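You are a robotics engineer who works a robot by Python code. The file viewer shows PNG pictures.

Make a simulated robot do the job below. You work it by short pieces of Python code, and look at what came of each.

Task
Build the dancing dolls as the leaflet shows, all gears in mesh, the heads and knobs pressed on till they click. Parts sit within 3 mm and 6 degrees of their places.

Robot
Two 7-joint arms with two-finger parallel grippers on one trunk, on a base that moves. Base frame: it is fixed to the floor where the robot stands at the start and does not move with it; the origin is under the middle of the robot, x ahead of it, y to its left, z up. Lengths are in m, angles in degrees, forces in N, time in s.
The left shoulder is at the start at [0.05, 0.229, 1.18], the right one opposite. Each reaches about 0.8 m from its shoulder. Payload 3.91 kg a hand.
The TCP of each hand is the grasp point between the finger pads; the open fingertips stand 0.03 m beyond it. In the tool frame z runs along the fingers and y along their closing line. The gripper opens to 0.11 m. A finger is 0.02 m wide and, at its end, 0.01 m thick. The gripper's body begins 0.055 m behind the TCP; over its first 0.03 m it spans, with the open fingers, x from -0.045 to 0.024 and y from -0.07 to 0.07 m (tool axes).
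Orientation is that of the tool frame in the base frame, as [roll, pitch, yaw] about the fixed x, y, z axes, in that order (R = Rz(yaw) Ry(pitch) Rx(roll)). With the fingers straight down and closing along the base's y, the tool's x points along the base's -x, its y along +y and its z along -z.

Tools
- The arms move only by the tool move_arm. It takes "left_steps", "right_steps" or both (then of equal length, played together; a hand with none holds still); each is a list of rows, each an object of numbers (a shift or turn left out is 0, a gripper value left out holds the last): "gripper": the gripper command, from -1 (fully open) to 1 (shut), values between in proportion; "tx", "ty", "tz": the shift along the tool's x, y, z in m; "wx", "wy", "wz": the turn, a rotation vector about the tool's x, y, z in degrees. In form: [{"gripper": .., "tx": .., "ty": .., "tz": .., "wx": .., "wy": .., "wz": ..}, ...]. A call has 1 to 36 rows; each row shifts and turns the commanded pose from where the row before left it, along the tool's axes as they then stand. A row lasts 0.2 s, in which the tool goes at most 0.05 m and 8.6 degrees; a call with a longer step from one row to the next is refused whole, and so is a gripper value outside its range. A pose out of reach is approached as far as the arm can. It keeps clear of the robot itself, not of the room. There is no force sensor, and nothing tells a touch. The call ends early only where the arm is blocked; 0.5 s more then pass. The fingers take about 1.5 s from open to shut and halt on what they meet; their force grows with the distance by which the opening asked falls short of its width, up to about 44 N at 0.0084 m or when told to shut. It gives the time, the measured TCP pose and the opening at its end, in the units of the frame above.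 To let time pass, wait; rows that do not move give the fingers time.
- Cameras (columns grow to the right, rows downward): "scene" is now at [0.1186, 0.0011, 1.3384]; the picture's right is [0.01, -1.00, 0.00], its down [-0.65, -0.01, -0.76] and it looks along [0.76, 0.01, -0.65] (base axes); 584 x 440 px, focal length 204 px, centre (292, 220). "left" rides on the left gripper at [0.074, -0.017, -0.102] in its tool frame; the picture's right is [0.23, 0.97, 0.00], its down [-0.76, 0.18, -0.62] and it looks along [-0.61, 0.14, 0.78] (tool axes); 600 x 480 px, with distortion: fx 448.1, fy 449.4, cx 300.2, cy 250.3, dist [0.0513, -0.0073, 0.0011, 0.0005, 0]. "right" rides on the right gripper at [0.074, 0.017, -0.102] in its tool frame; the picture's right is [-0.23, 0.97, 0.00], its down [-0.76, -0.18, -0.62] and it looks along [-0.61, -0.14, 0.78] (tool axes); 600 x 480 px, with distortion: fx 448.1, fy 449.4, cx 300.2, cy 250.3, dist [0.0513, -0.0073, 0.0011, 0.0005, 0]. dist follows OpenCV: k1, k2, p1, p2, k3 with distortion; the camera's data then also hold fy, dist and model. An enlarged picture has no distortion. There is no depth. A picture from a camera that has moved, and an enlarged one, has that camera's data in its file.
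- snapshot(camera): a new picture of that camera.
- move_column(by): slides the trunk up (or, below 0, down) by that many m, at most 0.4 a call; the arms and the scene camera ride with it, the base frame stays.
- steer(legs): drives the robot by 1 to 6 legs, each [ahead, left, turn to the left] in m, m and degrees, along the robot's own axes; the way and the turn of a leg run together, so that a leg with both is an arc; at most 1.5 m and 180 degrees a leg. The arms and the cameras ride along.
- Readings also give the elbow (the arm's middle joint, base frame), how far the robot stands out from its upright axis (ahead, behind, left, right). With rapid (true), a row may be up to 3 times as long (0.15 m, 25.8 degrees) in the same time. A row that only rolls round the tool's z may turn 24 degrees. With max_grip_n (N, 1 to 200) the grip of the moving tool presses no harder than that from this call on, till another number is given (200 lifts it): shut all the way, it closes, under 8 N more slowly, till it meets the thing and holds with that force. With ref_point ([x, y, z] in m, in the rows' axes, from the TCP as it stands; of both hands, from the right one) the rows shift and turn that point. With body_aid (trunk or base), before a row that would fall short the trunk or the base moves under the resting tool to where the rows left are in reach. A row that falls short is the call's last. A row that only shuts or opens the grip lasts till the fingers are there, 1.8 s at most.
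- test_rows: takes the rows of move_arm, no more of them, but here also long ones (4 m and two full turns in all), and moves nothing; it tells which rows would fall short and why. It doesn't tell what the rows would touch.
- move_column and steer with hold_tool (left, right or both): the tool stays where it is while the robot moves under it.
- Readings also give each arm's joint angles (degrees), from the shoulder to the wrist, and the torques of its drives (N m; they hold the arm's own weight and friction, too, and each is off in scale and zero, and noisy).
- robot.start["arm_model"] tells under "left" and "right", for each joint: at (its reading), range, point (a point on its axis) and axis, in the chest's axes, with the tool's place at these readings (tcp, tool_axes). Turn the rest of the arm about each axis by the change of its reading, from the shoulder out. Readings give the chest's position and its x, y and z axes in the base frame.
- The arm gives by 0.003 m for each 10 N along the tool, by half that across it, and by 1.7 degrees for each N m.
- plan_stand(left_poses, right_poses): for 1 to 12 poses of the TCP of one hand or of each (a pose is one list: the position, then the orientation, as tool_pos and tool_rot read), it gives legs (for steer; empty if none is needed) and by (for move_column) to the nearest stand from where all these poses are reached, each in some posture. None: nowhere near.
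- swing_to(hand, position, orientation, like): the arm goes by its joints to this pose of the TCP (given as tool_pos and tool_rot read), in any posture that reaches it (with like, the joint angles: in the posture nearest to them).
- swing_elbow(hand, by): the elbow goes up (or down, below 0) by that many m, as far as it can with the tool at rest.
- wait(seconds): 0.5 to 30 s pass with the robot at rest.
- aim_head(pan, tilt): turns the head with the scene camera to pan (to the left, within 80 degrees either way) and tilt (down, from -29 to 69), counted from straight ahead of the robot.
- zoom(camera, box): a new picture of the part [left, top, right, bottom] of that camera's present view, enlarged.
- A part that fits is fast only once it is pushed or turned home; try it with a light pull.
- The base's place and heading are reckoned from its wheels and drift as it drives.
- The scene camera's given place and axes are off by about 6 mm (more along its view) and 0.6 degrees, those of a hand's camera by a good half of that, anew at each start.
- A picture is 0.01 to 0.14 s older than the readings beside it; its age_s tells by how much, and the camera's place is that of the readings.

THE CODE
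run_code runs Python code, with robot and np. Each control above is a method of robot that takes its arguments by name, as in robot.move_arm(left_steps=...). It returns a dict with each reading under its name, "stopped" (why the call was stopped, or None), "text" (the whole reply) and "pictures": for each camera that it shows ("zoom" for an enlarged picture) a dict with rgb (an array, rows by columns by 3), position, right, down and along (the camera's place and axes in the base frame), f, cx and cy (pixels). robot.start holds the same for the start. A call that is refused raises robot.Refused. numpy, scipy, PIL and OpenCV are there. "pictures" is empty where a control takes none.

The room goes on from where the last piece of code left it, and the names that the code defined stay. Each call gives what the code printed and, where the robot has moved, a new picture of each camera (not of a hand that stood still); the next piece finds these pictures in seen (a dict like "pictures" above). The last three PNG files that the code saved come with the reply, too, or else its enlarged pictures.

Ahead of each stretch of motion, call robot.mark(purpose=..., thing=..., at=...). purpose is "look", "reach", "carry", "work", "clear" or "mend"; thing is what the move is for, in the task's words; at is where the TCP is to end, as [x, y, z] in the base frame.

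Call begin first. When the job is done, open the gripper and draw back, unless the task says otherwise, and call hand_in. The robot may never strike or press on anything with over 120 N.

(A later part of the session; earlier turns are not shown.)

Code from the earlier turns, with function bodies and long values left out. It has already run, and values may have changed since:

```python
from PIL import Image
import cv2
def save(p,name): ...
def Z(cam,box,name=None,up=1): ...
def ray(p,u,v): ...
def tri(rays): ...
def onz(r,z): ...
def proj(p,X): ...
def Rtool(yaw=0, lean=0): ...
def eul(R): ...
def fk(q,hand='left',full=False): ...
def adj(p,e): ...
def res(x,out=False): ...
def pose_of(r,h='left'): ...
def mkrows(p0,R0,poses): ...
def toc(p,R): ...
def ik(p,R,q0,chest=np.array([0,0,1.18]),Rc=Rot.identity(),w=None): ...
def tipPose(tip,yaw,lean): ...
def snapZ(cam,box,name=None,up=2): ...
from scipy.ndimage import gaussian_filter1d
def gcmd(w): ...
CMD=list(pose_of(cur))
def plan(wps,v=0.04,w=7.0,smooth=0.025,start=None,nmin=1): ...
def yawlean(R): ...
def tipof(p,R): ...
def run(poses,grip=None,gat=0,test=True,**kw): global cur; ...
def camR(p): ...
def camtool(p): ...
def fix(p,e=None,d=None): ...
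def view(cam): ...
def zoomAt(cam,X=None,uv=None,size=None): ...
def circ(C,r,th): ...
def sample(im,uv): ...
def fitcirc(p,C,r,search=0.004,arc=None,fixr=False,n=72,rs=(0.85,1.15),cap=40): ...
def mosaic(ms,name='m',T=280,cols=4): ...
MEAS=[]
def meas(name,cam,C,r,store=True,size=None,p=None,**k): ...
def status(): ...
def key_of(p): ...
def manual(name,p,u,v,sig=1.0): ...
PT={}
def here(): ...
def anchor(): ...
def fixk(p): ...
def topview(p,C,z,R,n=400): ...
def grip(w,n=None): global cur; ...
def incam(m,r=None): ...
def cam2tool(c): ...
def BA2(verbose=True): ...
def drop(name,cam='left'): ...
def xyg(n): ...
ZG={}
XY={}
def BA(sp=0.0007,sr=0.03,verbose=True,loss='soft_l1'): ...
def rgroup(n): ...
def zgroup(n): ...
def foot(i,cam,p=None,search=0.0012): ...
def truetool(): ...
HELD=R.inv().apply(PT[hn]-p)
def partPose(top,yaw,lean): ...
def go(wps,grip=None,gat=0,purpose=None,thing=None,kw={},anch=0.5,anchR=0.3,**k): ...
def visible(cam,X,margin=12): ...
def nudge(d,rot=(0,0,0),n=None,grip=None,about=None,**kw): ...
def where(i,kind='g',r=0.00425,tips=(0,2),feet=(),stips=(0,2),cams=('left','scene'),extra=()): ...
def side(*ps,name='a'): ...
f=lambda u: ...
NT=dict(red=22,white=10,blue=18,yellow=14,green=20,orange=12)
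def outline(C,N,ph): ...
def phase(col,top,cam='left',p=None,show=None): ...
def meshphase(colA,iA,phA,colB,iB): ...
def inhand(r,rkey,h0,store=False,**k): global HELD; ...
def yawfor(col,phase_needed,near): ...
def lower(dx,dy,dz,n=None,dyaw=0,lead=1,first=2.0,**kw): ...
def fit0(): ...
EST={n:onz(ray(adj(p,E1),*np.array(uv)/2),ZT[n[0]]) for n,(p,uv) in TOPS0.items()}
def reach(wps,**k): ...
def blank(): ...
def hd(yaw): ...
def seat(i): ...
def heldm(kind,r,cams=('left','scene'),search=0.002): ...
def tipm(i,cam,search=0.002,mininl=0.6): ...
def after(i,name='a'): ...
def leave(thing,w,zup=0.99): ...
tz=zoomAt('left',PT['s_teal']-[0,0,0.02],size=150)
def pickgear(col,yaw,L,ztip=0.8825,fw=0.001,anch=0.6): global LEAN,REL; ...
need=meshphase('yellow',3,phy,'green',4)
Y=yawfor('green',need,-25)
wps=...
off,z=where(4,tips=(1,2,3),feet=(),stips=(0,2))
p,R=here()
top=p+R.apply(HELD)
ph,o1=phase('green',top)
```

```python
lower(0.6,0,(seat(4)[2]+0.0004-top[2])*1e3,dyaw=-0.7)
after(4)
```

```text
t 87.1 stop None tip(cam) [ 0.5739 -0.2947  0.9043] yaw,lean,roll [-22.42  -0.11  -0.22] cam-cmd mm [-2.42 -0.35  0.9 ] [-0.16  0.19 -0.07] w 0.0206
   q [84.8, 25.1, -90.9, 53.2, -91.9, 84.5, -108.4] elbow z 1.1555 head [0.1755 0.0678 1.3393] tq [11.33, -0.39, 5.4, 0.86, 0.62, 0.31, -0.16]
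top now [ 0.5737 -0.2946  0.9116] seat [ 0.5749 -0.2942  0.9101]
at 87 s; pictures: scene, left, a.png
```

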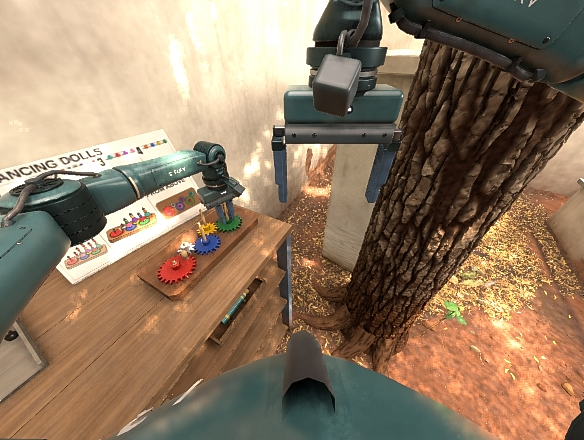

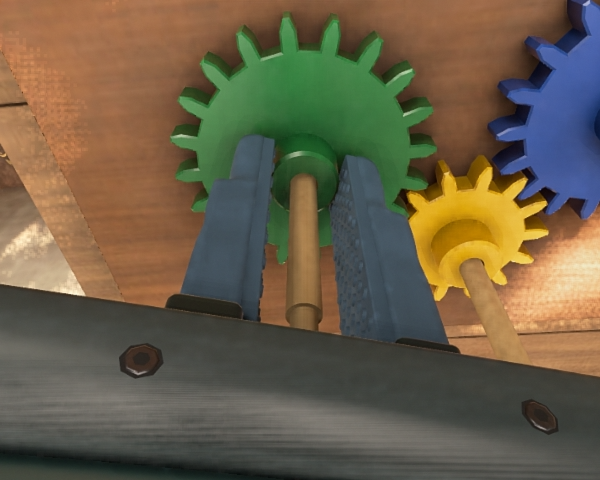

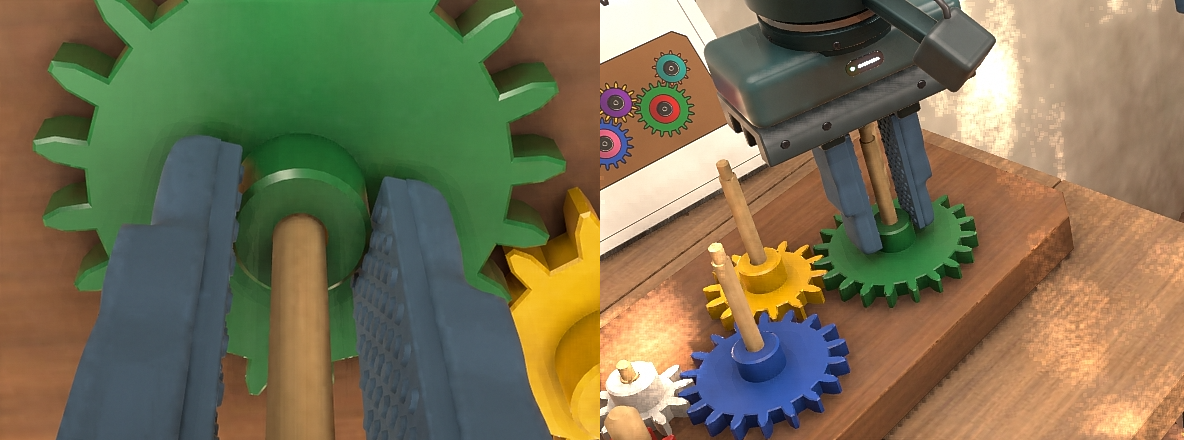

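```python
G=EST['g_orange']+[-0.001,-0.0005,0];L=15
wps=leave('green gear',0.034)+[tipPose([0.62,-0.05,1.02],-8,5),tipPose([0.72,0.14,1.01],5,10),tipPose([0.91,0.34,0.975],21,L),tipPose([G[0],G[1],0.93],22,L)]
print(reach(wps+[tipPose([G[0]+.004,G[1]+.001,0.882],22,L)]))
go(wps,purpose='reach',thing='orange gear',w=8,v=0.047,smooth=0.02)
m=meas('g_orange','left',G,0.00425,search=0.005);m2=meas('s_teal','left',PT['s_teal'],0.00435,search=0.004) if visible('left',PT['s_teal']) else None
ms=[tipm(i,'scene',0.001) for i in range(6)];BA(verbose=False);print(PT['g_orange'])
phg,o2=phase('green',seat(4),'scene');phy,o3=phase('yellow',seat(3),'scene');print('green wants',meshphase('yellow',3,phy,'green',4))
side(o2,name='b')
pickgear('orange',22,L,ztip=0.8825,fw=0.0015)
need=meshphase('green',4,phg,'orange',5);Y=yawfor('orange',need,-38);print('need',need,'yaw',Y)
```

```text
t 87.6 stop None tip(cam) [ 0.5745 -0.2931  0.9031] yaw,lean,roll [-22.39  -0.04  -0.15] cam-cmd mm [-1.86  1.25 -0.3 ] [-0.13  0.1  -0.05] w 0.0335
   q [84.6, 25.3, -91.0, 53.7, -92.0, 84.3, -108.2] elbow z 1.1534 head [0.1753 0.0679 1.3393] tq [12.55, 0.27, 5.89, -0.37, 0.09, 0.17, -0.18]
every row is in reach
t 92.5 stop None tip(cam) [0.9798 0.3823 0.9302] yaw,lean,roll [21.92 15.01  0.05] cam-cmd mm [-0.41  2.47  0.19] [ 0.06  0.01 -0.08] w 0.0335
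   q [99.7, 98.5, -105.8, 38.9, -93.5, 71.8, -150.5] elbow z 1.1679 head [0.1753 0.0679 1.3372] tq [1.53, -1.98, 4.82, -0.57, -0.18, -0.14, -0.12]
g_orange left C [0.9794 0.3807 0.8901] r 4.28 inl 1.00 moved [-0.87  0.92]
p0 scene C [ 0.5868 -0.0954  0.9193] r 3.01 inl 1.00 moved [ 0.07 -0.11]
p1 scene C [ 0.6147 -0.1529  0.9193] r 2.98 inl 0.81 moved [-0.01 -0.01]
p2 scene C [ 0.5759 -0.1933  0.9733] r 3.05 inl 0.99 moved [ 0.07 -0.15]
p3 scene C [ 0.6178 -0.2416  0.9733] r 3.10 inl 0.88 moved [-0.07 -0.19]
p4 scene C [ 0.575  -0.2943  0.9733] r 2.96 inl 0.97 moved [ 0.02 -0.16]
p5 scene C [ 0.621  -0.3387  0.9733] r 2.90 inl 0.82 moved [ 0.18 -0.14]
cost 39.8 n 134 big 0 [] now [('left', [0.0, 0.0, 0.09], [0.0, -0.0, 0.0]), ('scene', [0.01, 0.03, -0.03], [0.0, 0.0, 0.0])]
[0.9794 0.3807 0.8903]
phase green scene 14.85 score 47.3 / 15.3
phase yellow scene 11.57 score 47.7 / 18.1
green wants 15.41735956875688
t 93.6 stop None tip(cam) [0.983  0.3796 0.8838] yaw,lean,roll [21.85 14.94 -0.1 ] cam-cmd mm [ 2.25 -1.62  1.32] [-0.11  0.02 -0.15] w 0.0335
   q [96.1, 94.3, -123.0, 33.9, -74.5, 61.3, -152.9] elbow z 1.1652 head [0.1753 0.068  1.3372] tq [2.07, -1.29, 3.96, -2.71, -0.18, -0.04, -0.11]
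g_orange left C [0.9805 0.3787 0.8903] r 4.29 inl 1.00 moved [ 1.12 -2.01]
cost 42.6 n 135 big 0 [] now [('left', [-0.47, 1.04, -0.2], [0.0, 0.0, 0.0])]
before [0.0011 0.0001 0.0228]
t 94.9 stop None tip(cam) [0.983  0.3795 0.8838] yaw,lean,roll [21.85 14.93 -0.1 ] cam-cmd mm [ 2.24 -1.73  1.3 ] [-0.12  0.03 -0.15] w 0.0211
   q [96.1, 94.3, -122.9, 34.0, -74.5, 61.3, -152.9] elbow z 1.1652 head [0.1753 0.0679 1.3372] tq [2.21, -1.5, 3.61, -3.07, -0.06, -0.07, -0.14]
held left C [0.9803 0.3785 0.8905] r 4.29 inl 1.00 moved [ 0.04 -0.03]
in hand by size [0.0012 0.     0.0225] by height [0.001  0.     0.0228]
phase orange left 15.25 score 30.9 / 6.2
need 22.785302657698807 yaw -30.615127759326523
at 95 s; pictures: scene, left, b.png, a.png
```

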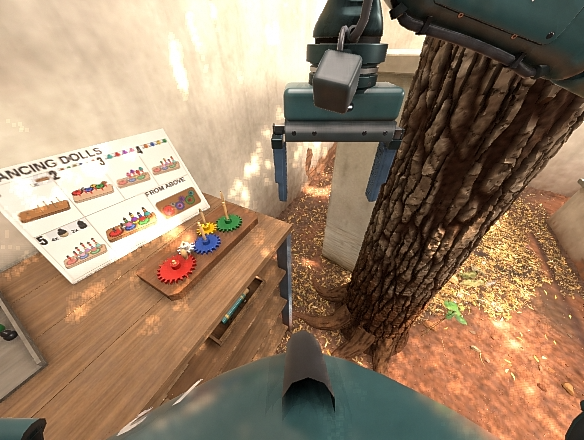

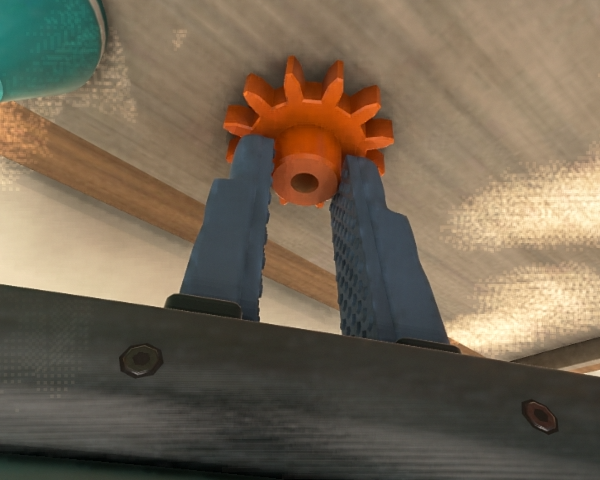

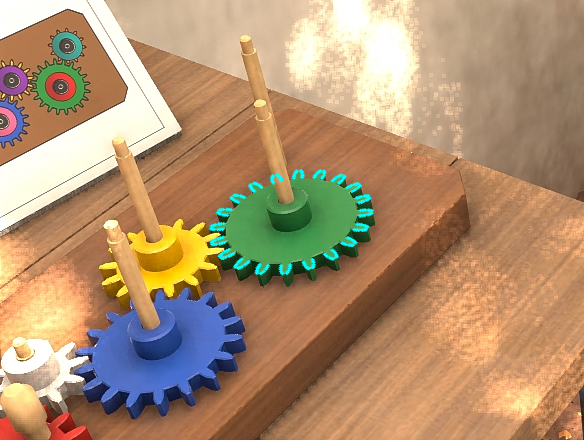

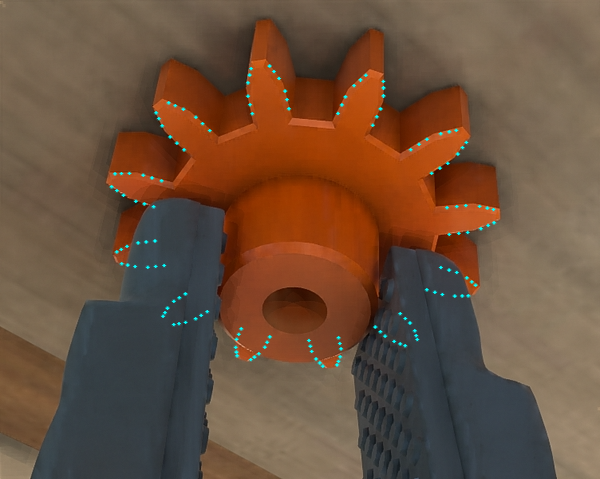

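```python
p=tipof(*CMD)
wps=[tipPose([p[0]-0.008,p[1]-0.003,0.945],22,15),tipPose([0.76,0.18,1.005],8,15),tipPose([0.64,-0.06,1.028],-12,15),tipPose([0.62,-0.27,1.025],Y,15),partPose(np.r_[XY['p5'],1.014],Y,15)]
print(reach(wps+[partPose(seat(5),Y,15)]))
go(wps,purpose='carry',thing='orange gear',w=8,v=0.047,smooth=0.03,anch=0.3)
off,z=where(5,tips=(3,4,5),feet=(5,),stips=(0,2))
```

```text
every row is in reach
t 99.8 stop None tip(cam) [ 0.6217 -0.341   1.0041] yaw,lean,roll [-30.47  14.95   0.  ] cam-cmd mm [-1.62 -0.92 -3.15] [0.03 0.04 0.14] w 0.0211
   q [93.5, 20.2, -89.7, 45.3, -101.8, 85.9, -119.5] elbow z 1.2008 head [0.1754 0.068  1.3405] tq [13.27, -0.07, 4.83, -0.05, -0.28, -0.07, -0.11]
p5 left C [ 0.6196 -0.3373  0.9733] r 2.84 inl 0.17 moved [-1.26  1.24]
p5:foot left C [ 0.6187 -0.3377  0.8863] r 4.00 inl 0.21 moved [-2.11  0.88]
p0 scene C [ 0.5868 -0.0953  0.9193] r 3.02 inl 1.00 moved [0.08 0.07]
p2 scene C [ 0.576  -0.1931  0.9733] r 3.04 inl 1.00 moved [ 0.15 -0.02]
heldg99.8 left C [ 0.619  -0.3394  1.0108] r 4.27 inl 1.00 moved [-0.21  0.09]
heldg99.8 scene C [ 0.6186 -0.3399  1.0108] r 4.13 inl 1.00 moved [-0.65 -0.39]
cost 43.4 n 139 big 0 [] now [('left', [-0.36, -0.38, -0.03], [-0.0, 0.0, -0.0]), ('scene', [-0.01, -0.03, -0.03], [-0.0, 0.0, 0.0])]
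top [ 0.6187 -0.3398  1.0107] in tool [0.0012 0.     0.0227] OFFSET mm [-2.19 -1.33]
at 100 s; pictures: scene, left, m.png
```

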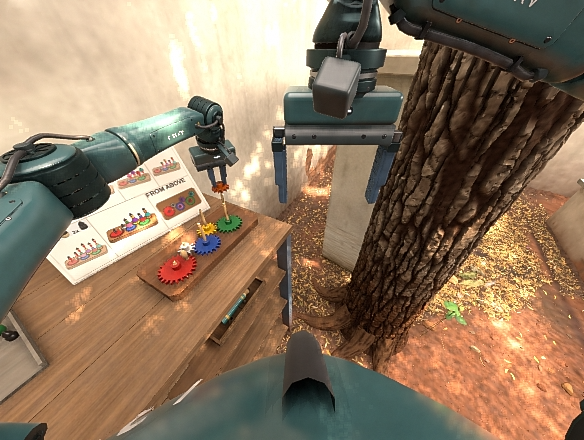

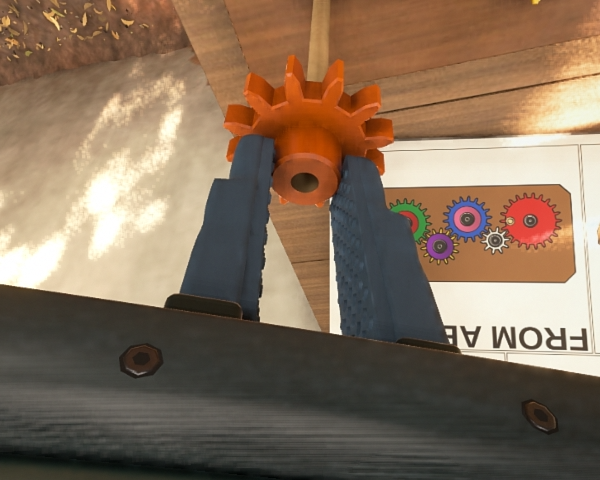

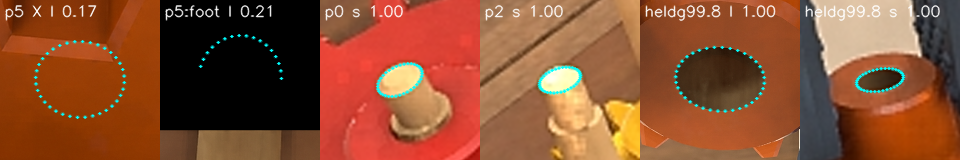

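```python
lower(1.2,0.75,-15)
off,z=where(5,tips=(3,4),feet=(5,),stips=(0,2))
p,R=truetool();ph,o1=phase('orange',p+R.apply(HELD));print('need',need)
```

```text
t 100.9 stop None tip(cam) [ 0.6253 -0.342   0.9913] yaw,lean,roll [-30.36  15.01   0.07] cam-cmd mm [ 0.76 -2.75 -0.93] [ 0.06 -0.05  0.25] w 0.0211
   q [92.2, 20.5, -90.0, 45.2, -102.2, 84.5, -119.5] elbow z 1.1947 head [0.1753 0.0679 1.3405] tq [12.75, -0.38, 4.94, -0.49, -0.21, -0.07, -0.17]
p5:foot left C [ 0.6224 -0.3398  0.8863] r 4.00 inl 0.21 moved [ 1.49 -1.31]
p0 scene C [ 0.5867 -0.0954  0.9193] r 2.97 inl 1.00 moved [ 0.02 -0.03]
p2 scene C [ 0.5759 -0.1931  0.9733] r 3.05 inl 0.96 moved [ 0.01 -0.04]
heldg100.9 left C [ 0.6226 -0.3404  0.9981] r 4.27 inl 1.00 moved [-0.21  0.08]
heldg100.9 scene C [ 0.6203 -0.3381  0.9981] r 4.10 inl 1.00 moved [-2.54  2.47]
cost 45.7 n 143 big 0 [] now [('left', [-0.37, 0.38, -0.97], [0.0, 0.0, 0.0]), ('scene', [-0.02, 0.02, 0.03], [-0.0, -0.0, 0.0])]
top [ 0.6225 -0.3402  0.9968] in tool [0.0011 0.     0.023 ] OFFSET mm [ 1.53 -1.55]
phase orange left 23.0 score 21.8 / 6.1
need 22.785302657698807
at 101 s; pictures: scene, left, m.png
```

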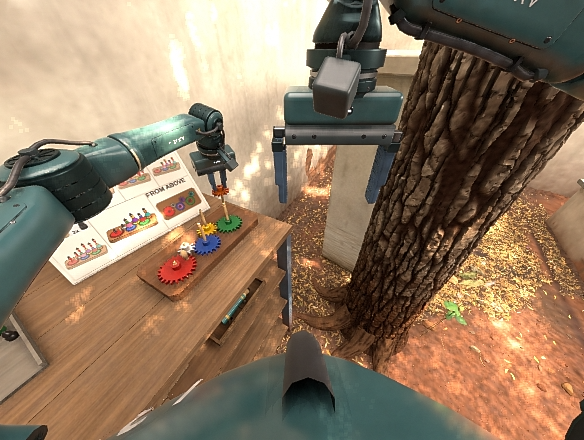

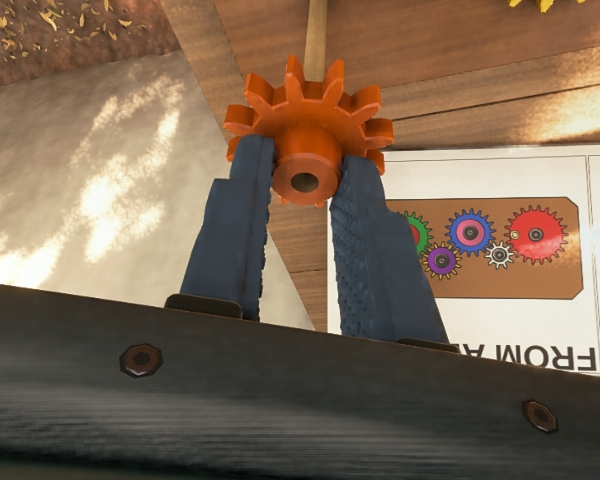

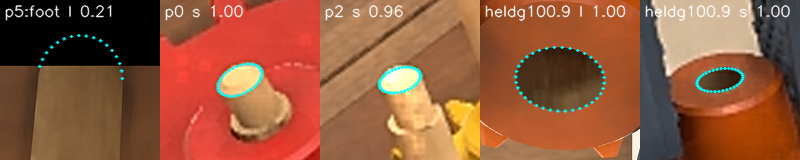

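```python
def shaft(p,xy,z0,z1,r=0.004,q=None,W=0.0035):
    """silhouette of an upright cylinder -> its xy as this camera sees it"""
    q=q or fix(p);im=cv2.GaussianBlur(p['rgb'].astype(np.float32),(0,0),0.8);o=q['position'];H,Wd=im.shape[:2];xy=np.array(xy,float)
    d=xy-o[:2];D=np.linalg.norm(d);az=np.arctan2(d[1],d[0]);ha=np.arcsin(r/D);zs=np.linspace(z0,z1,60);out=[]
    a=np.arange(-W/D-ha,W/D+ha,0.2/q['f']);X=np.stack([o[0]+D*np.cos(az+a)[None]+0*zs[:,None],o[1]+D*np.sin(az+a)[None]+0*zs[:,None],zs[:,None]+0*a[None]],-1)
    uv=proj(q,X.reshape(-1,3)).reshape(len(zs),len(a),2);ok=((uv>2)&(uv<[Wd-2,H-2])).all((1,2));assert ok.sum()>8
    S=sample(im,uv[ok]);k=max(2,int(round(0.8/np.linalg.norm(uv[ok][0,1]-uv[ok][0,0]))));G=np.median(np.linalg.norm(S[:,2*k:]-S[:,:-2*k],axis=-1),0);aa=a[k:-k]
    G=gaussian_filter1d(G,1.5);best=(-1,);da=a[1]-a[0]
    for w in range(int(2*ha*0.95/da),int(2*ha*1.05/da)+1):
        s=np.sqrt(G[w:]*G[:-w]);i=s.argmax()
        if s[i]>best[0]:best=(s[i],i,i+w)
    def pk(i): 
        i=int(np.clip(i,1,len(G)-2));den=G[i-1]-2*G[i]+G[i+1];return aa[i]+(da*0.5*(G[i-1]-G[i+1])/den if den<0 else 0)
    a1,a2=pk(best[1]),pk(best[2]);h=(a2-a1)/2;c=az+(a1+a2)/2;u=np.array([np.cos(c),np.sin(c)])
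    return dict(xy=o[:2]+u*r/np.sin(h),r_at=D*np.sin(h),lat=D*(c-az),u=u,s=best[0],rad=r/np.sin(h)-D)
for m in MEAS:
    if m['name'].endswith('foot') and m['key'][0]=='left' and m['key'][1]>10:
        try: s_=shaft(m['p'],XY[xyg(m['name'])],0.892,0.91,q=fixk(m['p']));print(m['name'],m['key'],'r %.3f lat %.2f s %.0f'%(s_['r_at']*1e3,s_['lat']*1e3,s_['s']))
        except AssertionError: pass
for zc in(0.905,0.915,0.925):
    pz=zoomAt('left',np.r_[XY['p5'],zc]);s_=shaft(pz,XY['p5'],zc-0.008,zc+0.008,q=fixk(pz));print(zc,s_)
side(pz)
```

```text
p0:foot ('left', 18.0) r 3.996 lat 0.03 s 41
p1:foot ('left', 18.0) r 3.980 lat 0.01 s 53
p3:foot ('left', 18.0) r 4.000 lat -0.01 s 40
p3:foot ('left', 19.2) r 4.000 lat 0.02 s 34
p3:foot ('left', 19.9) r 3.997 lat 0.02 s 32
p3:foot ('left', 21.0) r 3.998 lat -0.04 s 33
p2:foot ('left', 36.1) r 4.005 lat -0.02 s 21
p2:foot ('left', 37.2) r 3.930 lat -0.10 s 16
0.905 {'xy': array([ 0.6219, -0.3393]), 'r_at': np.float64(0.003952544252027319), 'lat': np.float64(-0.00036017315129384213), 'u': array([ 0.9395, -0.3425]), 's': np.float32(41.15252), 'rad': np.float64(0.0011476664760903532)}
0.915 {'xy': array([ 0.6219, -0.3393]), 'r_at': np.float64(0.003952207690870039), 'lat': np.float64(-0.00036491671754380336), 'u': array([ 0.9395, -0.3425]), 's': np.float32(39.701286), 'rad': np.float64(0.0011559042733187835)}
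0.925 {'xy': array([ 0.6219, -0.3393]), 'r_at': np.float64(0.003954641501677623), 'lat': np.float64(-0.00036138239415928344), 'u': array([ 0.9395, -0.3425]), 's': np.float32(39.169903), 'rad': np.float64(0.001096364998341967)}
at 101 s; pictures: a.png
```

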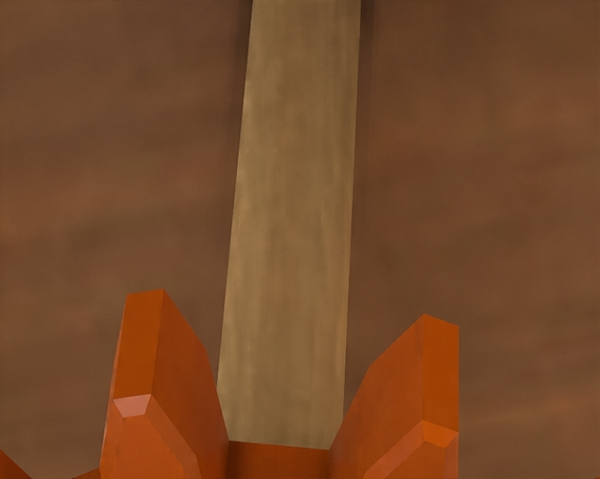

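```python
lower(-0.6,0.8,(seat(5)[2]+0.012-z)*1e3)
p,R=here();top=p+R.apply(HELD);ph,o1=phase('orange',top);print('need',need,top);side(o1,zoomAt('scene',top))
```

```text
t 103.5 stop None tip(cam) [ 0.6239 -0.3401  0.9153] yaw,lean,roll [-30.4   15.     0.03] cam-cmd mm [-0.   -1.64 -2.29] [ 0.03 -0.01  0.22] w 0.0206
   q [85.4, 20.2, -91.7, 44.6, -104.1, 77.3, -118.0] elbow z 1.1588 head [0.1753 0.0679 1.3405] tq [12.77, 0.46, 4.8, -0.04, -0.25, 0.02, -0.14]
phase orange left 17.75 score 30.2 / 6.2
need 22.785302657698807 [ 0.6214 -0.3386  0.922 ]
at 104 s; pictures: scene, left, a.png
```

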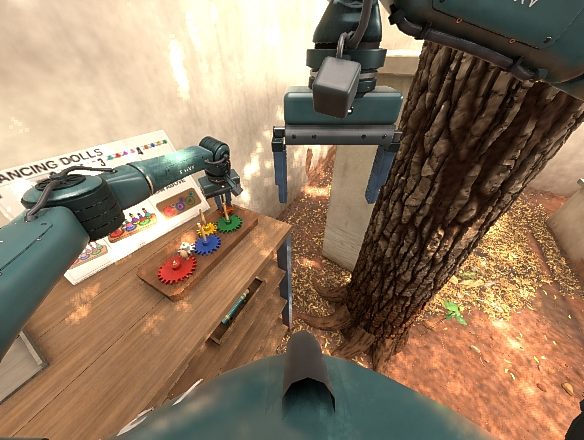

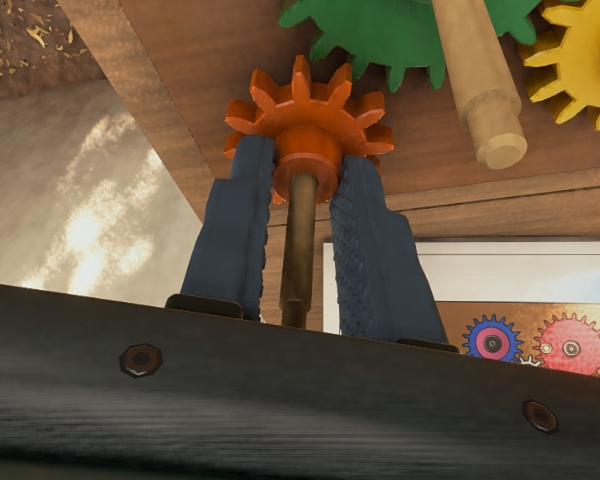

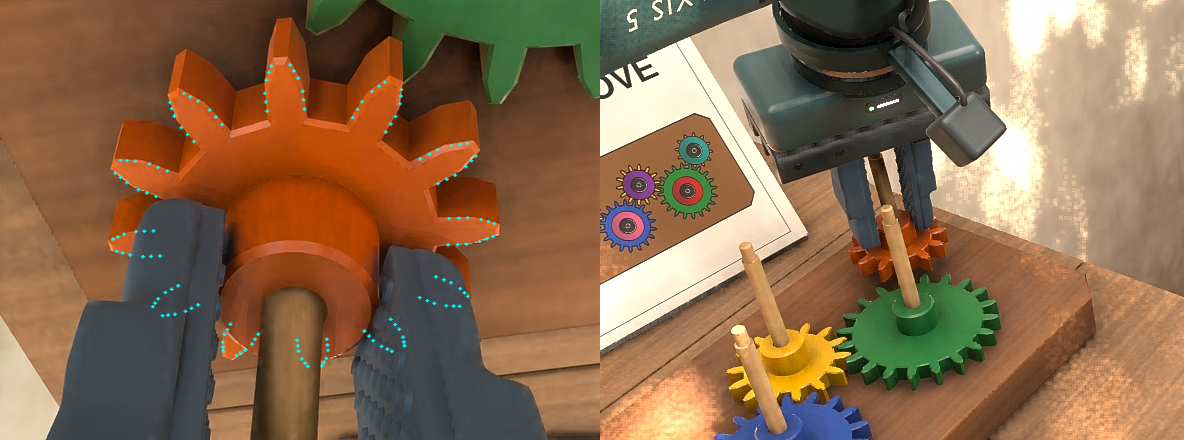

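```python
lower(0,0,(seat(5)[2]+0.0003-top[2])*1e3,dyaw=4.6,lead=2,first=1.0,n=3)
after(5)
```

```text
t 104.8 stop None tip(cam) [ 0.6239 -0.3391  0.9051] yaw,lean,roll [-26.14  15.03  -0.2 ] cam-cmd mm [-0.1  -0.71 -0.83] [-0.19  0.07 -0.13] w 0.0206
   q [84.4, 19.2, -92.0, 43.1, -104.6, 76.9, -113.9] elbow z 1.1493 head [0.1753 0.0677 1.3405] tq [11.7, 0.46, 4.39, -0.19, 0.04, 0.48, -0.18]
top now [ 0.6213 -0.3378  0.9119] seat [ 0.621  -0.3386  0.9102]
at 105 s; pictures: scene, left, a.png
```

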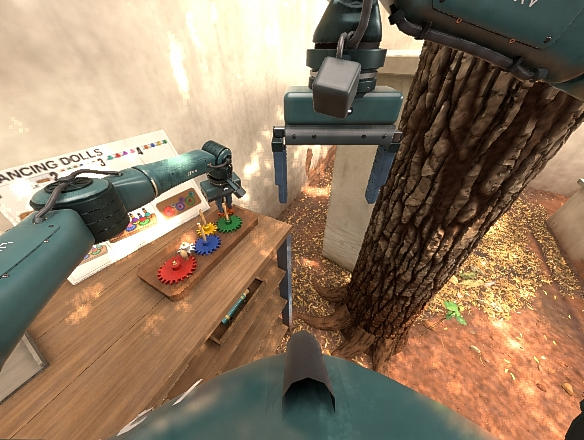

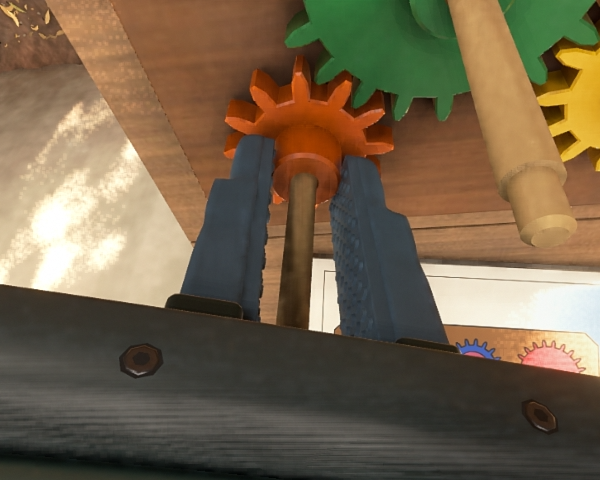

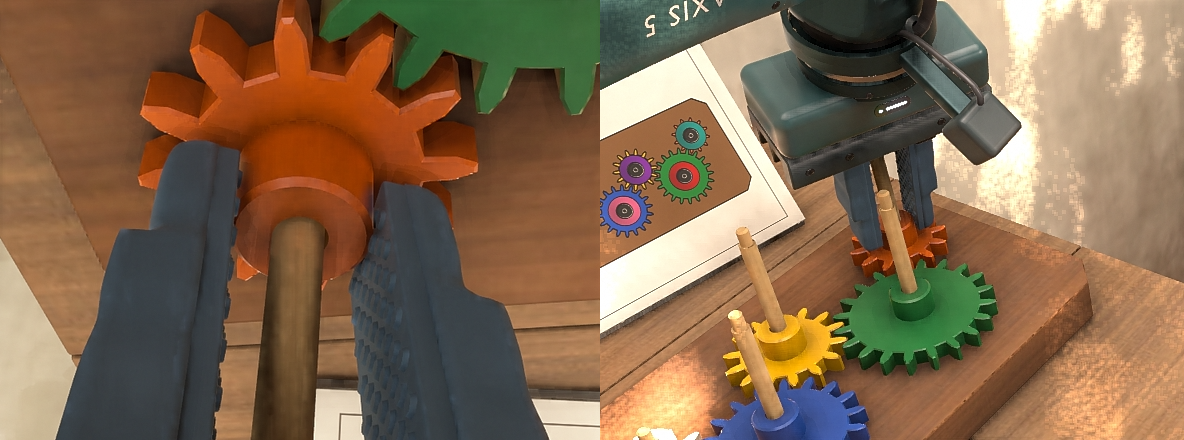

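```python
def hit_cyl(q,uv,xy,r):
    o,d=ray(q,*uv);a=d[:2]@d[:2];b=2*(o[:2]-xy)@d[:2];c=((o[:2]-xy)**2).sum()-r*r;t=(-b-np.sqrt(b*b-4*a*c))/(2*a);return o+t*d
def axis_gap(q,uv,xy):
    o,d=ray(q,*uv);t=((xy-o[:2])@d[:2])/(d[:2]@d[:2]);P=o+t*d;return np.linalg.norm(P[:2]-xy),P[2]
q=fixk(tz);xy=XY['s_teal'];print(ZG)
for uv in[(138,290),(148,360),(162,412),(180,446),(260,511),(396,585),(718,165),(735,200),(744,250),(740,290),(700,400),(657,490)]: print(uv,np.round(axis_gap(q,np.array(uv)/1.5,xy),4))
for uv in[(420,29),(425,50),(430,78)]: print(uv,hit_cyl(q,np.array(uv)/1.5,xy,0.0228))
print({k:PT[k] for k in PT if k[0]=='s'});blank()
```

```text
{'g': 0.8903384476080455, 'h': 0.8956165786148522, 's': 0.9003296986636232, 'ps': 0.9193207757604468, 'pt': 0.9734106982167372, 'heldg18.0': 1.003974261902957, 'board': 0.8863555988904608, 'heldg19.2': 0.9483707759667525, 'heldg19.9': 0.945769474888963, 'heldg21.0': 0.9336650039113705, 'heldg36.1': 0.9607878117848686, 'heldg37.2': 0.9372037498319182, 'heldg51.1': 1.0118764074944613, 'heldg52.1': 1.0009174626334671, 'heldg66.9': 1.0077247711006192, 'heldg67.7': 0.999444534934618, 'heldg82.3': 1.0143367800892626, 'heldg83.3': 0.9935901907389725, 'heldg99.8': 1.0108903702261585, 'heldg100.9': 0.9968290619122082}
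(138, 290) [0.0212 0.862 ]
(148, 360) [0.0219 0.8708]
(162, 412) [0.0219 0.8772]
(180, 446) [0.0213 0.8814]
(260, 511) [0.0168 0.8902]
(396, 585) [0.0091 0.9007]
(718, 165) [0.0221 0.873 ]
(735, 200) [0.022  0.8772]
(744, 250) [0.0211 0.8823]
(740, 290) [0.0197 0.8857]
(700, 400) [0.0143 0.8937]
(657, 490) [0.0094 0.9   ]
(420, 29) [0.9724 0.2802 0.8677]
(425, 50) [0.9725 0.28   0.8703]
(430, 78) [0.9728 0.2796 0.8736]
{'s_pink': array([0.773 , 0.2709, 0.9003]), 's_purple': array([0.8855, 0.3759, 0.9003]), 's_red': array([0.706 , 0.2658, 0.9003]), 's_teal': array([0.9906, 0.2939, 0.9003])}
at 105 s; pictures: m.png
```

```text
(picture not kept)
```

```python
G=PT['s_teal'];L=14
wps=leave('orange gear',0.034)+[tipPose([0.64,-0.06,1.02],-10,L),tipPose([0.73,0.13,1.01],3,L),tipPose([0.92,0.275,0.98],15,L),tipPose([G[0],G[1],0.93],15,L)]
print(reach(wps+[tipPose([G[0]+.004,G[1]+.001,0.871],15,L)]))
go(wps,grip=0.058,gat=9,purpose='reach',thing='teal skirt',w=8,v=0.047,smooth=0.02)
m=meas('s_teal','left',G,0.00435,search=0.005)
ms=[tipm(i,'scene',0.001) for i in range(6)];BA(verbose=False);print(PT['s_teal'])
cols=list(NT)
def meshreport(name='a'):
    phs=[phase(c,seat(i),'scene')[0] for i,c in enumerate(cols)]
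    for i in range(5):
        pt=360/NT[cols[i+1]];e=(phs[i+1]-meshphase(cols[i],i,phs[i],cols[i+1],i+1)+pt/2)%pt-pt/2;print(cols[i],cols[i+1],'off mid-gap mm %.2f'%(np.radians(e)*NT[cols[i+1]]*2))
    Image.fromarray(zoomAt('scene',np.array([0.6,-0.2,0.92]),size=105)['rgb']).resize((1168,880),Image.LANCZOS).save(name+'.png')
meshreport()
```

```text
t 105.3 stop None tip(cam) [ 0.6242 -0.338   0.9031] yaw,lean,roll [-26.11  14.59   0.15] cam-cmd mm [ 0.29  0.16 -2.77] [ 0.32  0.3  -0.09] w 0.0336
   q [84.3, 18.9, -92.0, 42.5, -104.4, 77.2, -114.3] elbow z 1.1524 head [0.1752 0.0679 1.3405] tq [13.3, -0.43, 4.74, -0.58, -0.17, 0.07, -0.17]
every row is in reach
t 110.1 stop None tip(cam) [0.9899 0.2918 0.9316] yaw,lean,roll [14.87 14.24  0.08] cam-cmd mm [-0.81 -2.12  1.55] [ 0.14 -0.21 -0.13] w 0.0575
   q [92.9, 91.2, -102.1, 40.9, -90.6, 71.7, -148.6] elbow z 1.1762 head [0.1754 0.0678 1.3375] tq [3.17, -0.85, 4.39, -0.94, 0.02, -0.13, -0.12]
s_teal left C [0.9907 0.2926 0.9003] r 4.38 inl 1.00 moved [ 0.09 -1.29]
p0 scene C [ 0.5867 -0.0954  0.9193] r 3.01 inl 1.00 moved [-0.02 -0.06]
p1 scene C [ 0.6148 -0.1529  0.9193] r 2.98 inl 0.81 moved [-0.   -0.04]
p2 scene C [ 0.5759 -0.1932  0.9734] r 3.06 inl 1.00 moved [ 0.01 -0.07]
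p3 scene C [ 0.6179 -0.2415  0.9734] r 3.07 inl 0.86 moved [-0.06 -0.1 ]
p4 scene C [ 0.5752 -0.2944  0.9734] r 3.00 inl 1.00 moved [ 0.11 -0.15]
p5 scene C [ 0.6212 -0.3389  0.9734] r 2.96 inl 0.85 moved [ 0.25 -0.27]
cost 47.2 n 150 big 0 [] now [('left', [-0.17, 0.78, 0.06], [0.0, 0.0, 0.0]), ('scene', [0.02, 0.01, -0.02], [0.01, -0.0, 0.0])]
[0.9905 0.2934 0.9004]
phase red scene 4.64 score 51.7 / 16.9
phase white scene 19.5 score 38.4 / 13.9
phase blue scene 11.83 score 52.5 / 17.8
phase yellow scene 11.57 score 47.8 / 17.7
phase green scene 15.0 score 51.5 / 16.4
phase orange scene 21.25 score 48.3 / 19.1
red white off mid-gap mm 0.18
white blue off mid-gap mm 0.72
blue yellow off mid-gap mm -1.36
yellow green off mid-gap mm -0.34
green orange off mid-gap mm -0.55
at 110 s; pictures: scene, left, a.png
```

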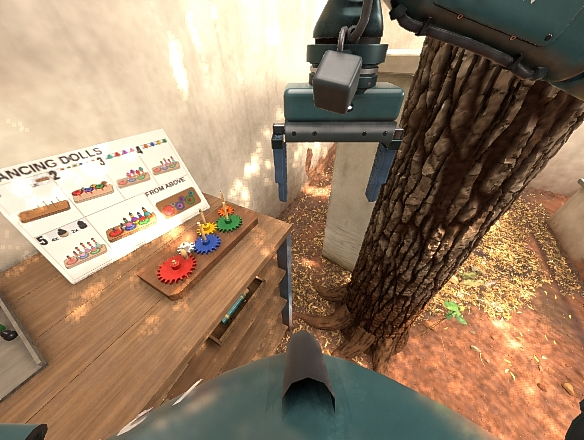

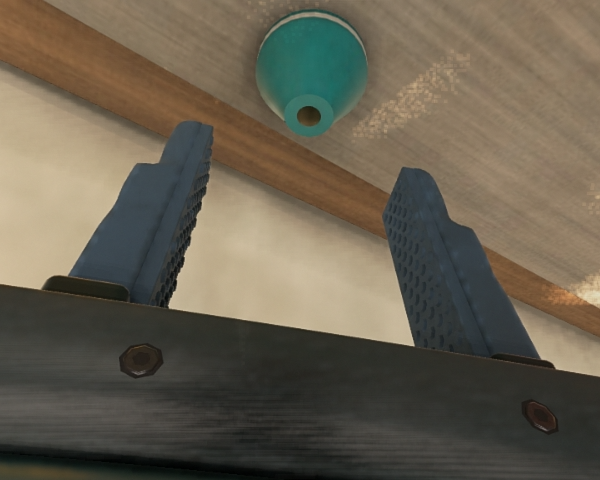

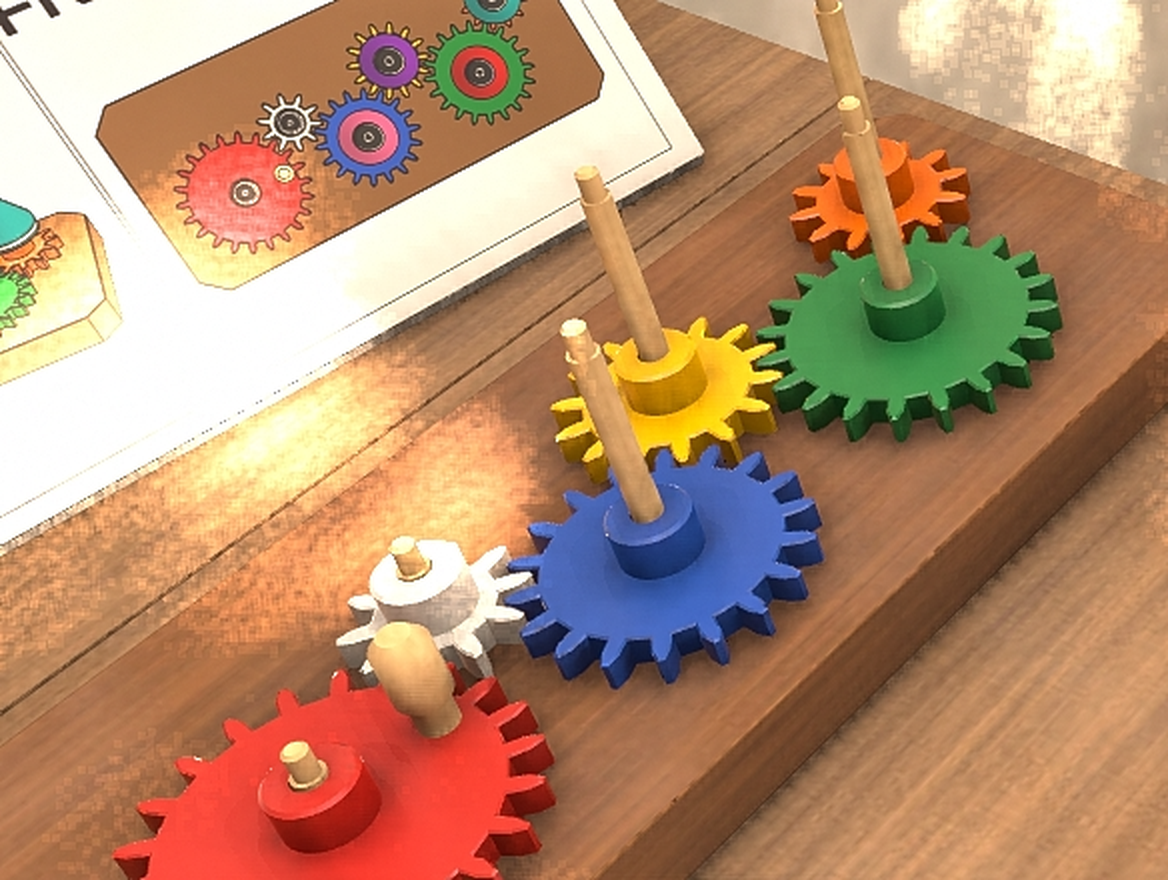

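```python
def pick(n,thing,yaw,L,ztip,r,rkey,fw=0.001,anch=0.55,force=15,ytol=0.0045,search=0.003,**k):
    G=PT[n];go([tipPose(np.r_[G[:2],ztip]+fw*hd(yaw),yaw,L)],v=0.02,anch=anch,purpose='reach',thing=thing)
    m=meas(n,'left',PT[n],r,search=search,**k);BA(verbose=False)
    p,R=truetool();h0=R.inv().apply(PT[n]-p);print('before',h0,'tip',tipof(p,R))
    assert abs(h0[1])<ytol and abs(tipof(p,R)[2]-ztip)<0.003 and m['inl']>0.6
    grip(0,force);m2=inhand(r,rkey,h0,**k);mosaic([m,m2],T=160)
pick('s_teal','teal skirt',15,14,0.8718,0.00435,'bore_s')
p=tipof(*CMD);Y=-20
wps=[tipPose([p[0]-0.008,p[1]-0.002,0.94],15,14),tipPose([0.76,0.15,1.0],5,14),tipPose([0.64,-0.06,1.02],-10,14),tipPose([0.62,-0.27,1.015],Y,14),partPose(np.r_[XY['p5'],1.028],Y,14)]
print(reach(wps+[partPose(np.r_[XY['p5'],0.944],Y,14)]))
```

```text
t 111.5 stop None tip(cam) [0.991  0.2916 0.871 ] yaw,lean,roll [14.89 14.25  0.14] cam-cmd mm [-0.59 -2.16 -0.81] [ 0.2  -0.21 -0.11] w 0.0575
   q [80.9, 86.7, -110.3, 35.6, -73.0, 60.3, -151.2] elbow z 1.1635 head [0.1754 0.0679 1.3375] tq [3.65, 1.6, 3.54, -2.99, -0.05, -0.12, -0.14]
s_teal left C [0.9894 0.292  0.9004] r 4.33 inl 1.00 moved [-1.1  -1.37]
cost 48.4 n 151 big 0 [] now [('left', [0.18, 0.7, 0.65], [0.0, -0.0, 0.0])]
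before [-0.0066  0.0011  0.0021] tip [0.9912 0.2923 0.8717]
t 113.0 stop None tip(cam) [0.9916 0.2919 0.8715] yaw,lean,roll [15.28 14.31  0.16] cam-cmd mm [-0.   -1.91 -0.3 ] [ 0.23 -0.26  0.28] w 0.0426
   q [80.8, 86.5, -110.2, 35.4, -73.0, 60.4, -150.7] elbow z 1.167 head [0.1753 0.0679 1.3375] tq [3.86, 1.91, 3.66, -3.24, -0.05, -0.06, -0.15]
held left C [0.9913 0.2917 0.9002] r 4.37 inl 1.00 moved [ 0.48 -0.99]
in hand by size [-0.0067 -0.      0.002 ] by height [-0.0067 -0.      0.0021]
every row is in reach
at 113 s; pictures: scene, left, m.png
```

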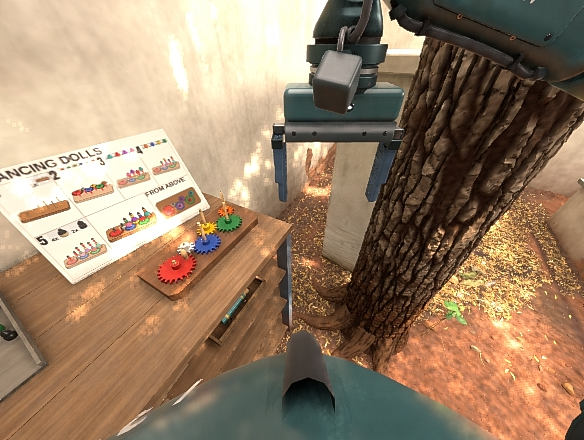

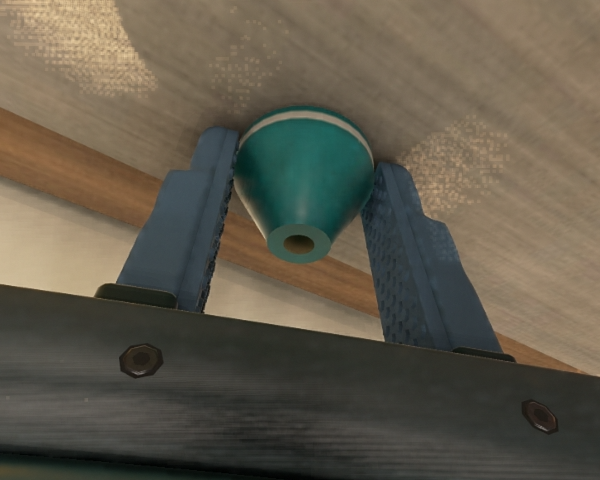

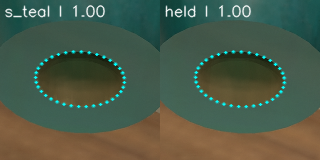

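```python
def where(i,kind='g',r=0.00425,tips=(),feet=(),stips=(0,2),cams=('left','scene'),extra=(),zc=None,**k):
    ms=[tipm(j,'left',0.0025) for j in tips]+[foot(j,'left',search=0.002) for j in feet]+[tipm(j,'scene',0.0008) for j in stips]+list(extra)
    hn,o=heldm(kind,r,cams);ms+=o;BA(verbose=False);mosaic([m for m in ms if m],T=150,cols=8)
    p,R=truetool();top=PT.get(hn,p+R.apply(HELD));off=(top[:2]-XY['p%d'%i])*1e3
    print('top',top,'in tool',R.inv().apply(top-p),'OFFSET mm',off.round(2))
    if zc:
        try:
            pz=zoomAt('left',np.r_[XY['p%d'%i],np.mean(zc)]);s_=shaft(pz,XY['p%d'%i],*zc,r=0.003998,q=fixk(pz))
            print('by shaft mm',((top[:2]-s_['xy'])*1e3).round(2),'lat %.2f rad %.2f s %.0f'%(s_['lat']*1e3,s_['rad']*1e3,s_['s']))
        except AssertionError: print('shaft not in view')
    return off,top[2]
wps[-1]=partPose(np.r_[XY['p5'],1.023],Y,14.2)
go(wps,purpose='carry',thing='teal skirt',w=8,v=0.047,smooth=0.03,anch=0.3)
off,z=where(5,'s',0.00435,tips=(3,4,5),zc=(0.925,0.945))
```

```text
t 117.8 stop None tip(cam) [ 0.6178 -0.3402  0.998 ] yaw,lean,roll [-19.72  14.02  -0.15] cam-cmd mm [-3.36 -1.53  3.74] [-0.08  0.22  0.28] w 0.0426
   q [93.6, 17.4, -91.0, 41.1, -101.0, 87.7, -110.3] elbow z 1.1985 head [0.1754 0.068  1.3365] tq [13.03, 0.0, 4.62, -0.12, -0.28, -0.05, -0.11]
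p5 left C [ 0.6182 -0.3359  0.9734] r 3.11 inl 0.10 moved [-2.76  2.71]
p0 scene C [ 0.5867 -0.0953  0.9193] r 3.03 inl 1.00 moved [-0.04  0.04]
p2 scene C [ 0.5759 -0.1931  0.9734] r 3.04 inl 0.97 moved [-0.04  0.03]
helds117.8 left C [ 0.6174 -0.34    1.0267] r 4.35 inl 1.00 moved [-0.17  0.01]
helds117.8 scene C [ 0.6165 -0.3387  1.0267] r 4.13 inl 1.00 moved [-1.1   1.32]
cost 49.3 n 155 big 0 [] now [('left', [-0.1, 0.12, -0.35], [0.0, 0.0, 0.0]), ('scene', [-0.0, -0.0, 0.02], [-0.0, -0.0, 0.0])]
top [ 0.6178 -0.34    1.026 ] in tool [-0.0069  0.      0.0025] OFFSET mm [-3.15 -1.4 ]
by shaft mm [-3.34 -1.3 ] lat -0.07 rad 0.20 s 47
at 118 s; pictures: scene, left, m.png
```

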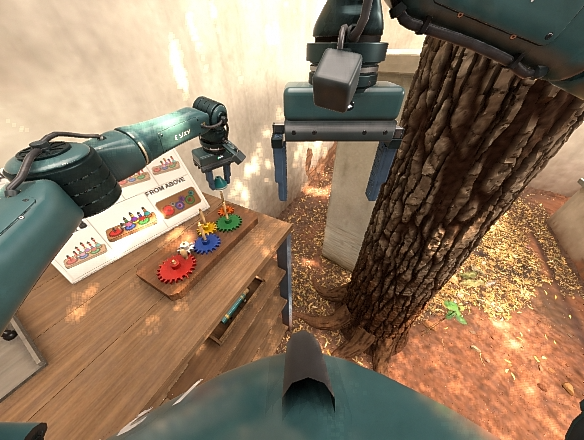

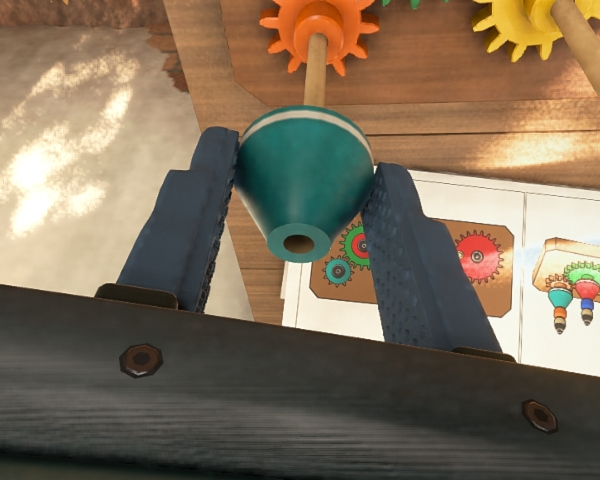

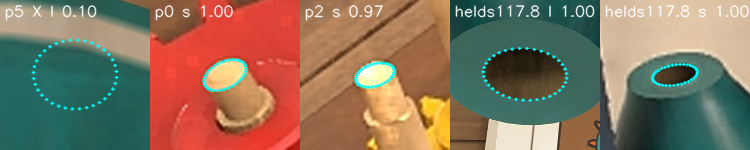

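```python
lower(1.7,1.5,(1.0105-z)*1e3)
off,z=where(5,'s',0.00435,tips=(3,4),zc=(0.925,0.94))
```

```text
t 119.0 stop None tip(cam) [ 0.6221 -0.3372  0.9809] yaw,lean,roll [-19.76  14.07  -0.08] cam-cmd mm [-0.77 -0.02  2.13] [-0.03  0.15  0.24] w 0.0426
   q [92.1, 18.3, -91.3, 42.1, -101.5, 86.1, -109.9] elbow z 1.1886 head [0.1753 0.0679 1.3365] tq [12.98, -0.4, 4.71, -0.63, -0.19, 0.0, -0.18]
p0 scene C [ 0.5867 -0.0953  0.9193] r 3.01 inl 1.00 moved [-0.07 -0.01]
p2 scene C [ 0.5759 -0.1932  0.9734] r 3.06 inl 0.96 moved [-0.04 -0.04]
helds119.0 left C [ 0.6217 -0.337   1.0096] r 4.35 inl 1.00 moved [-0.16  0.01]
helds119.0 scene C [ 0.6207 -0.3369  1.0096] r 4.17 inl 1.00 moved [-1.2   0.12]
cost 50.4 n 159 big 0 [] now [('left', [-0.44, -0.34, -0.21], [-0.0, 0.0, -0.0]), ('scene', [0.03, 0.01, 0.0], [-0.0, -0.0, 0.0])]
top [ 0.6216 -0.3374  1.0092] in tool [-0.0068 -0.      0.0023] OFFSET mm [0.52 1.13]
by shaft mm [0.48 0.69] lat 0.44 rad -0.04 s 56
at 119 s; pictures: scene, left, m.png
```

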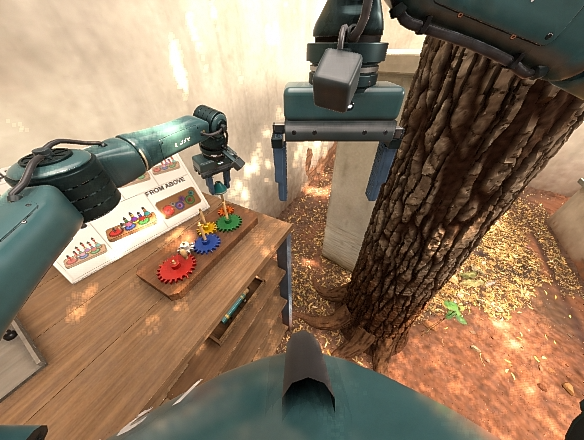

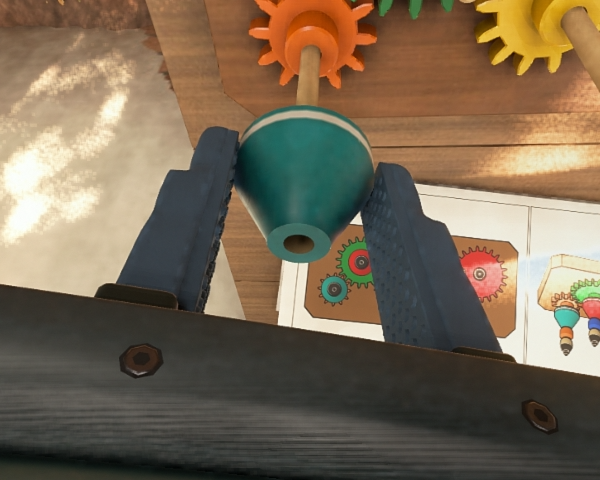

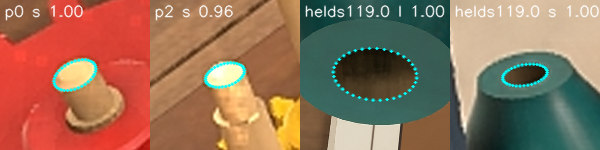

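```python
lower(-0.35,-0.55,(0.968-z)*1e3)
def after(i,name='a',size=300):
    p,R=here();top=p+R.apply(HELD);print('top now',top)
    side(zoomAt('left',top-[0,0,0.012],size=size),zoomAt('scene',top),name=name);return top
top=after(5)
```

```text
t 120.7 stop None tip(cam) [ 0.6207 -0.3389  0.939 ] yaw,lean,roll [-19.99  13.98  -0.27] cam-cmd mm [-1.8  -1.06  1.43] [-0.18  0.3   0.01] w 0.0418
   q [88.3, 18.4, -92.1, 42.2, -102.4, 82.1, -109.1] elbow z 1.1673 head [0.1749 0.0675 1.3365] tq [11.58, 1.18, 3.22, -1.45, -0.45, 0.78, -0.13]
top now [ 0.6205 -0.3387  0.9677]
at 121 s; pictures: scene, left, a.png
```

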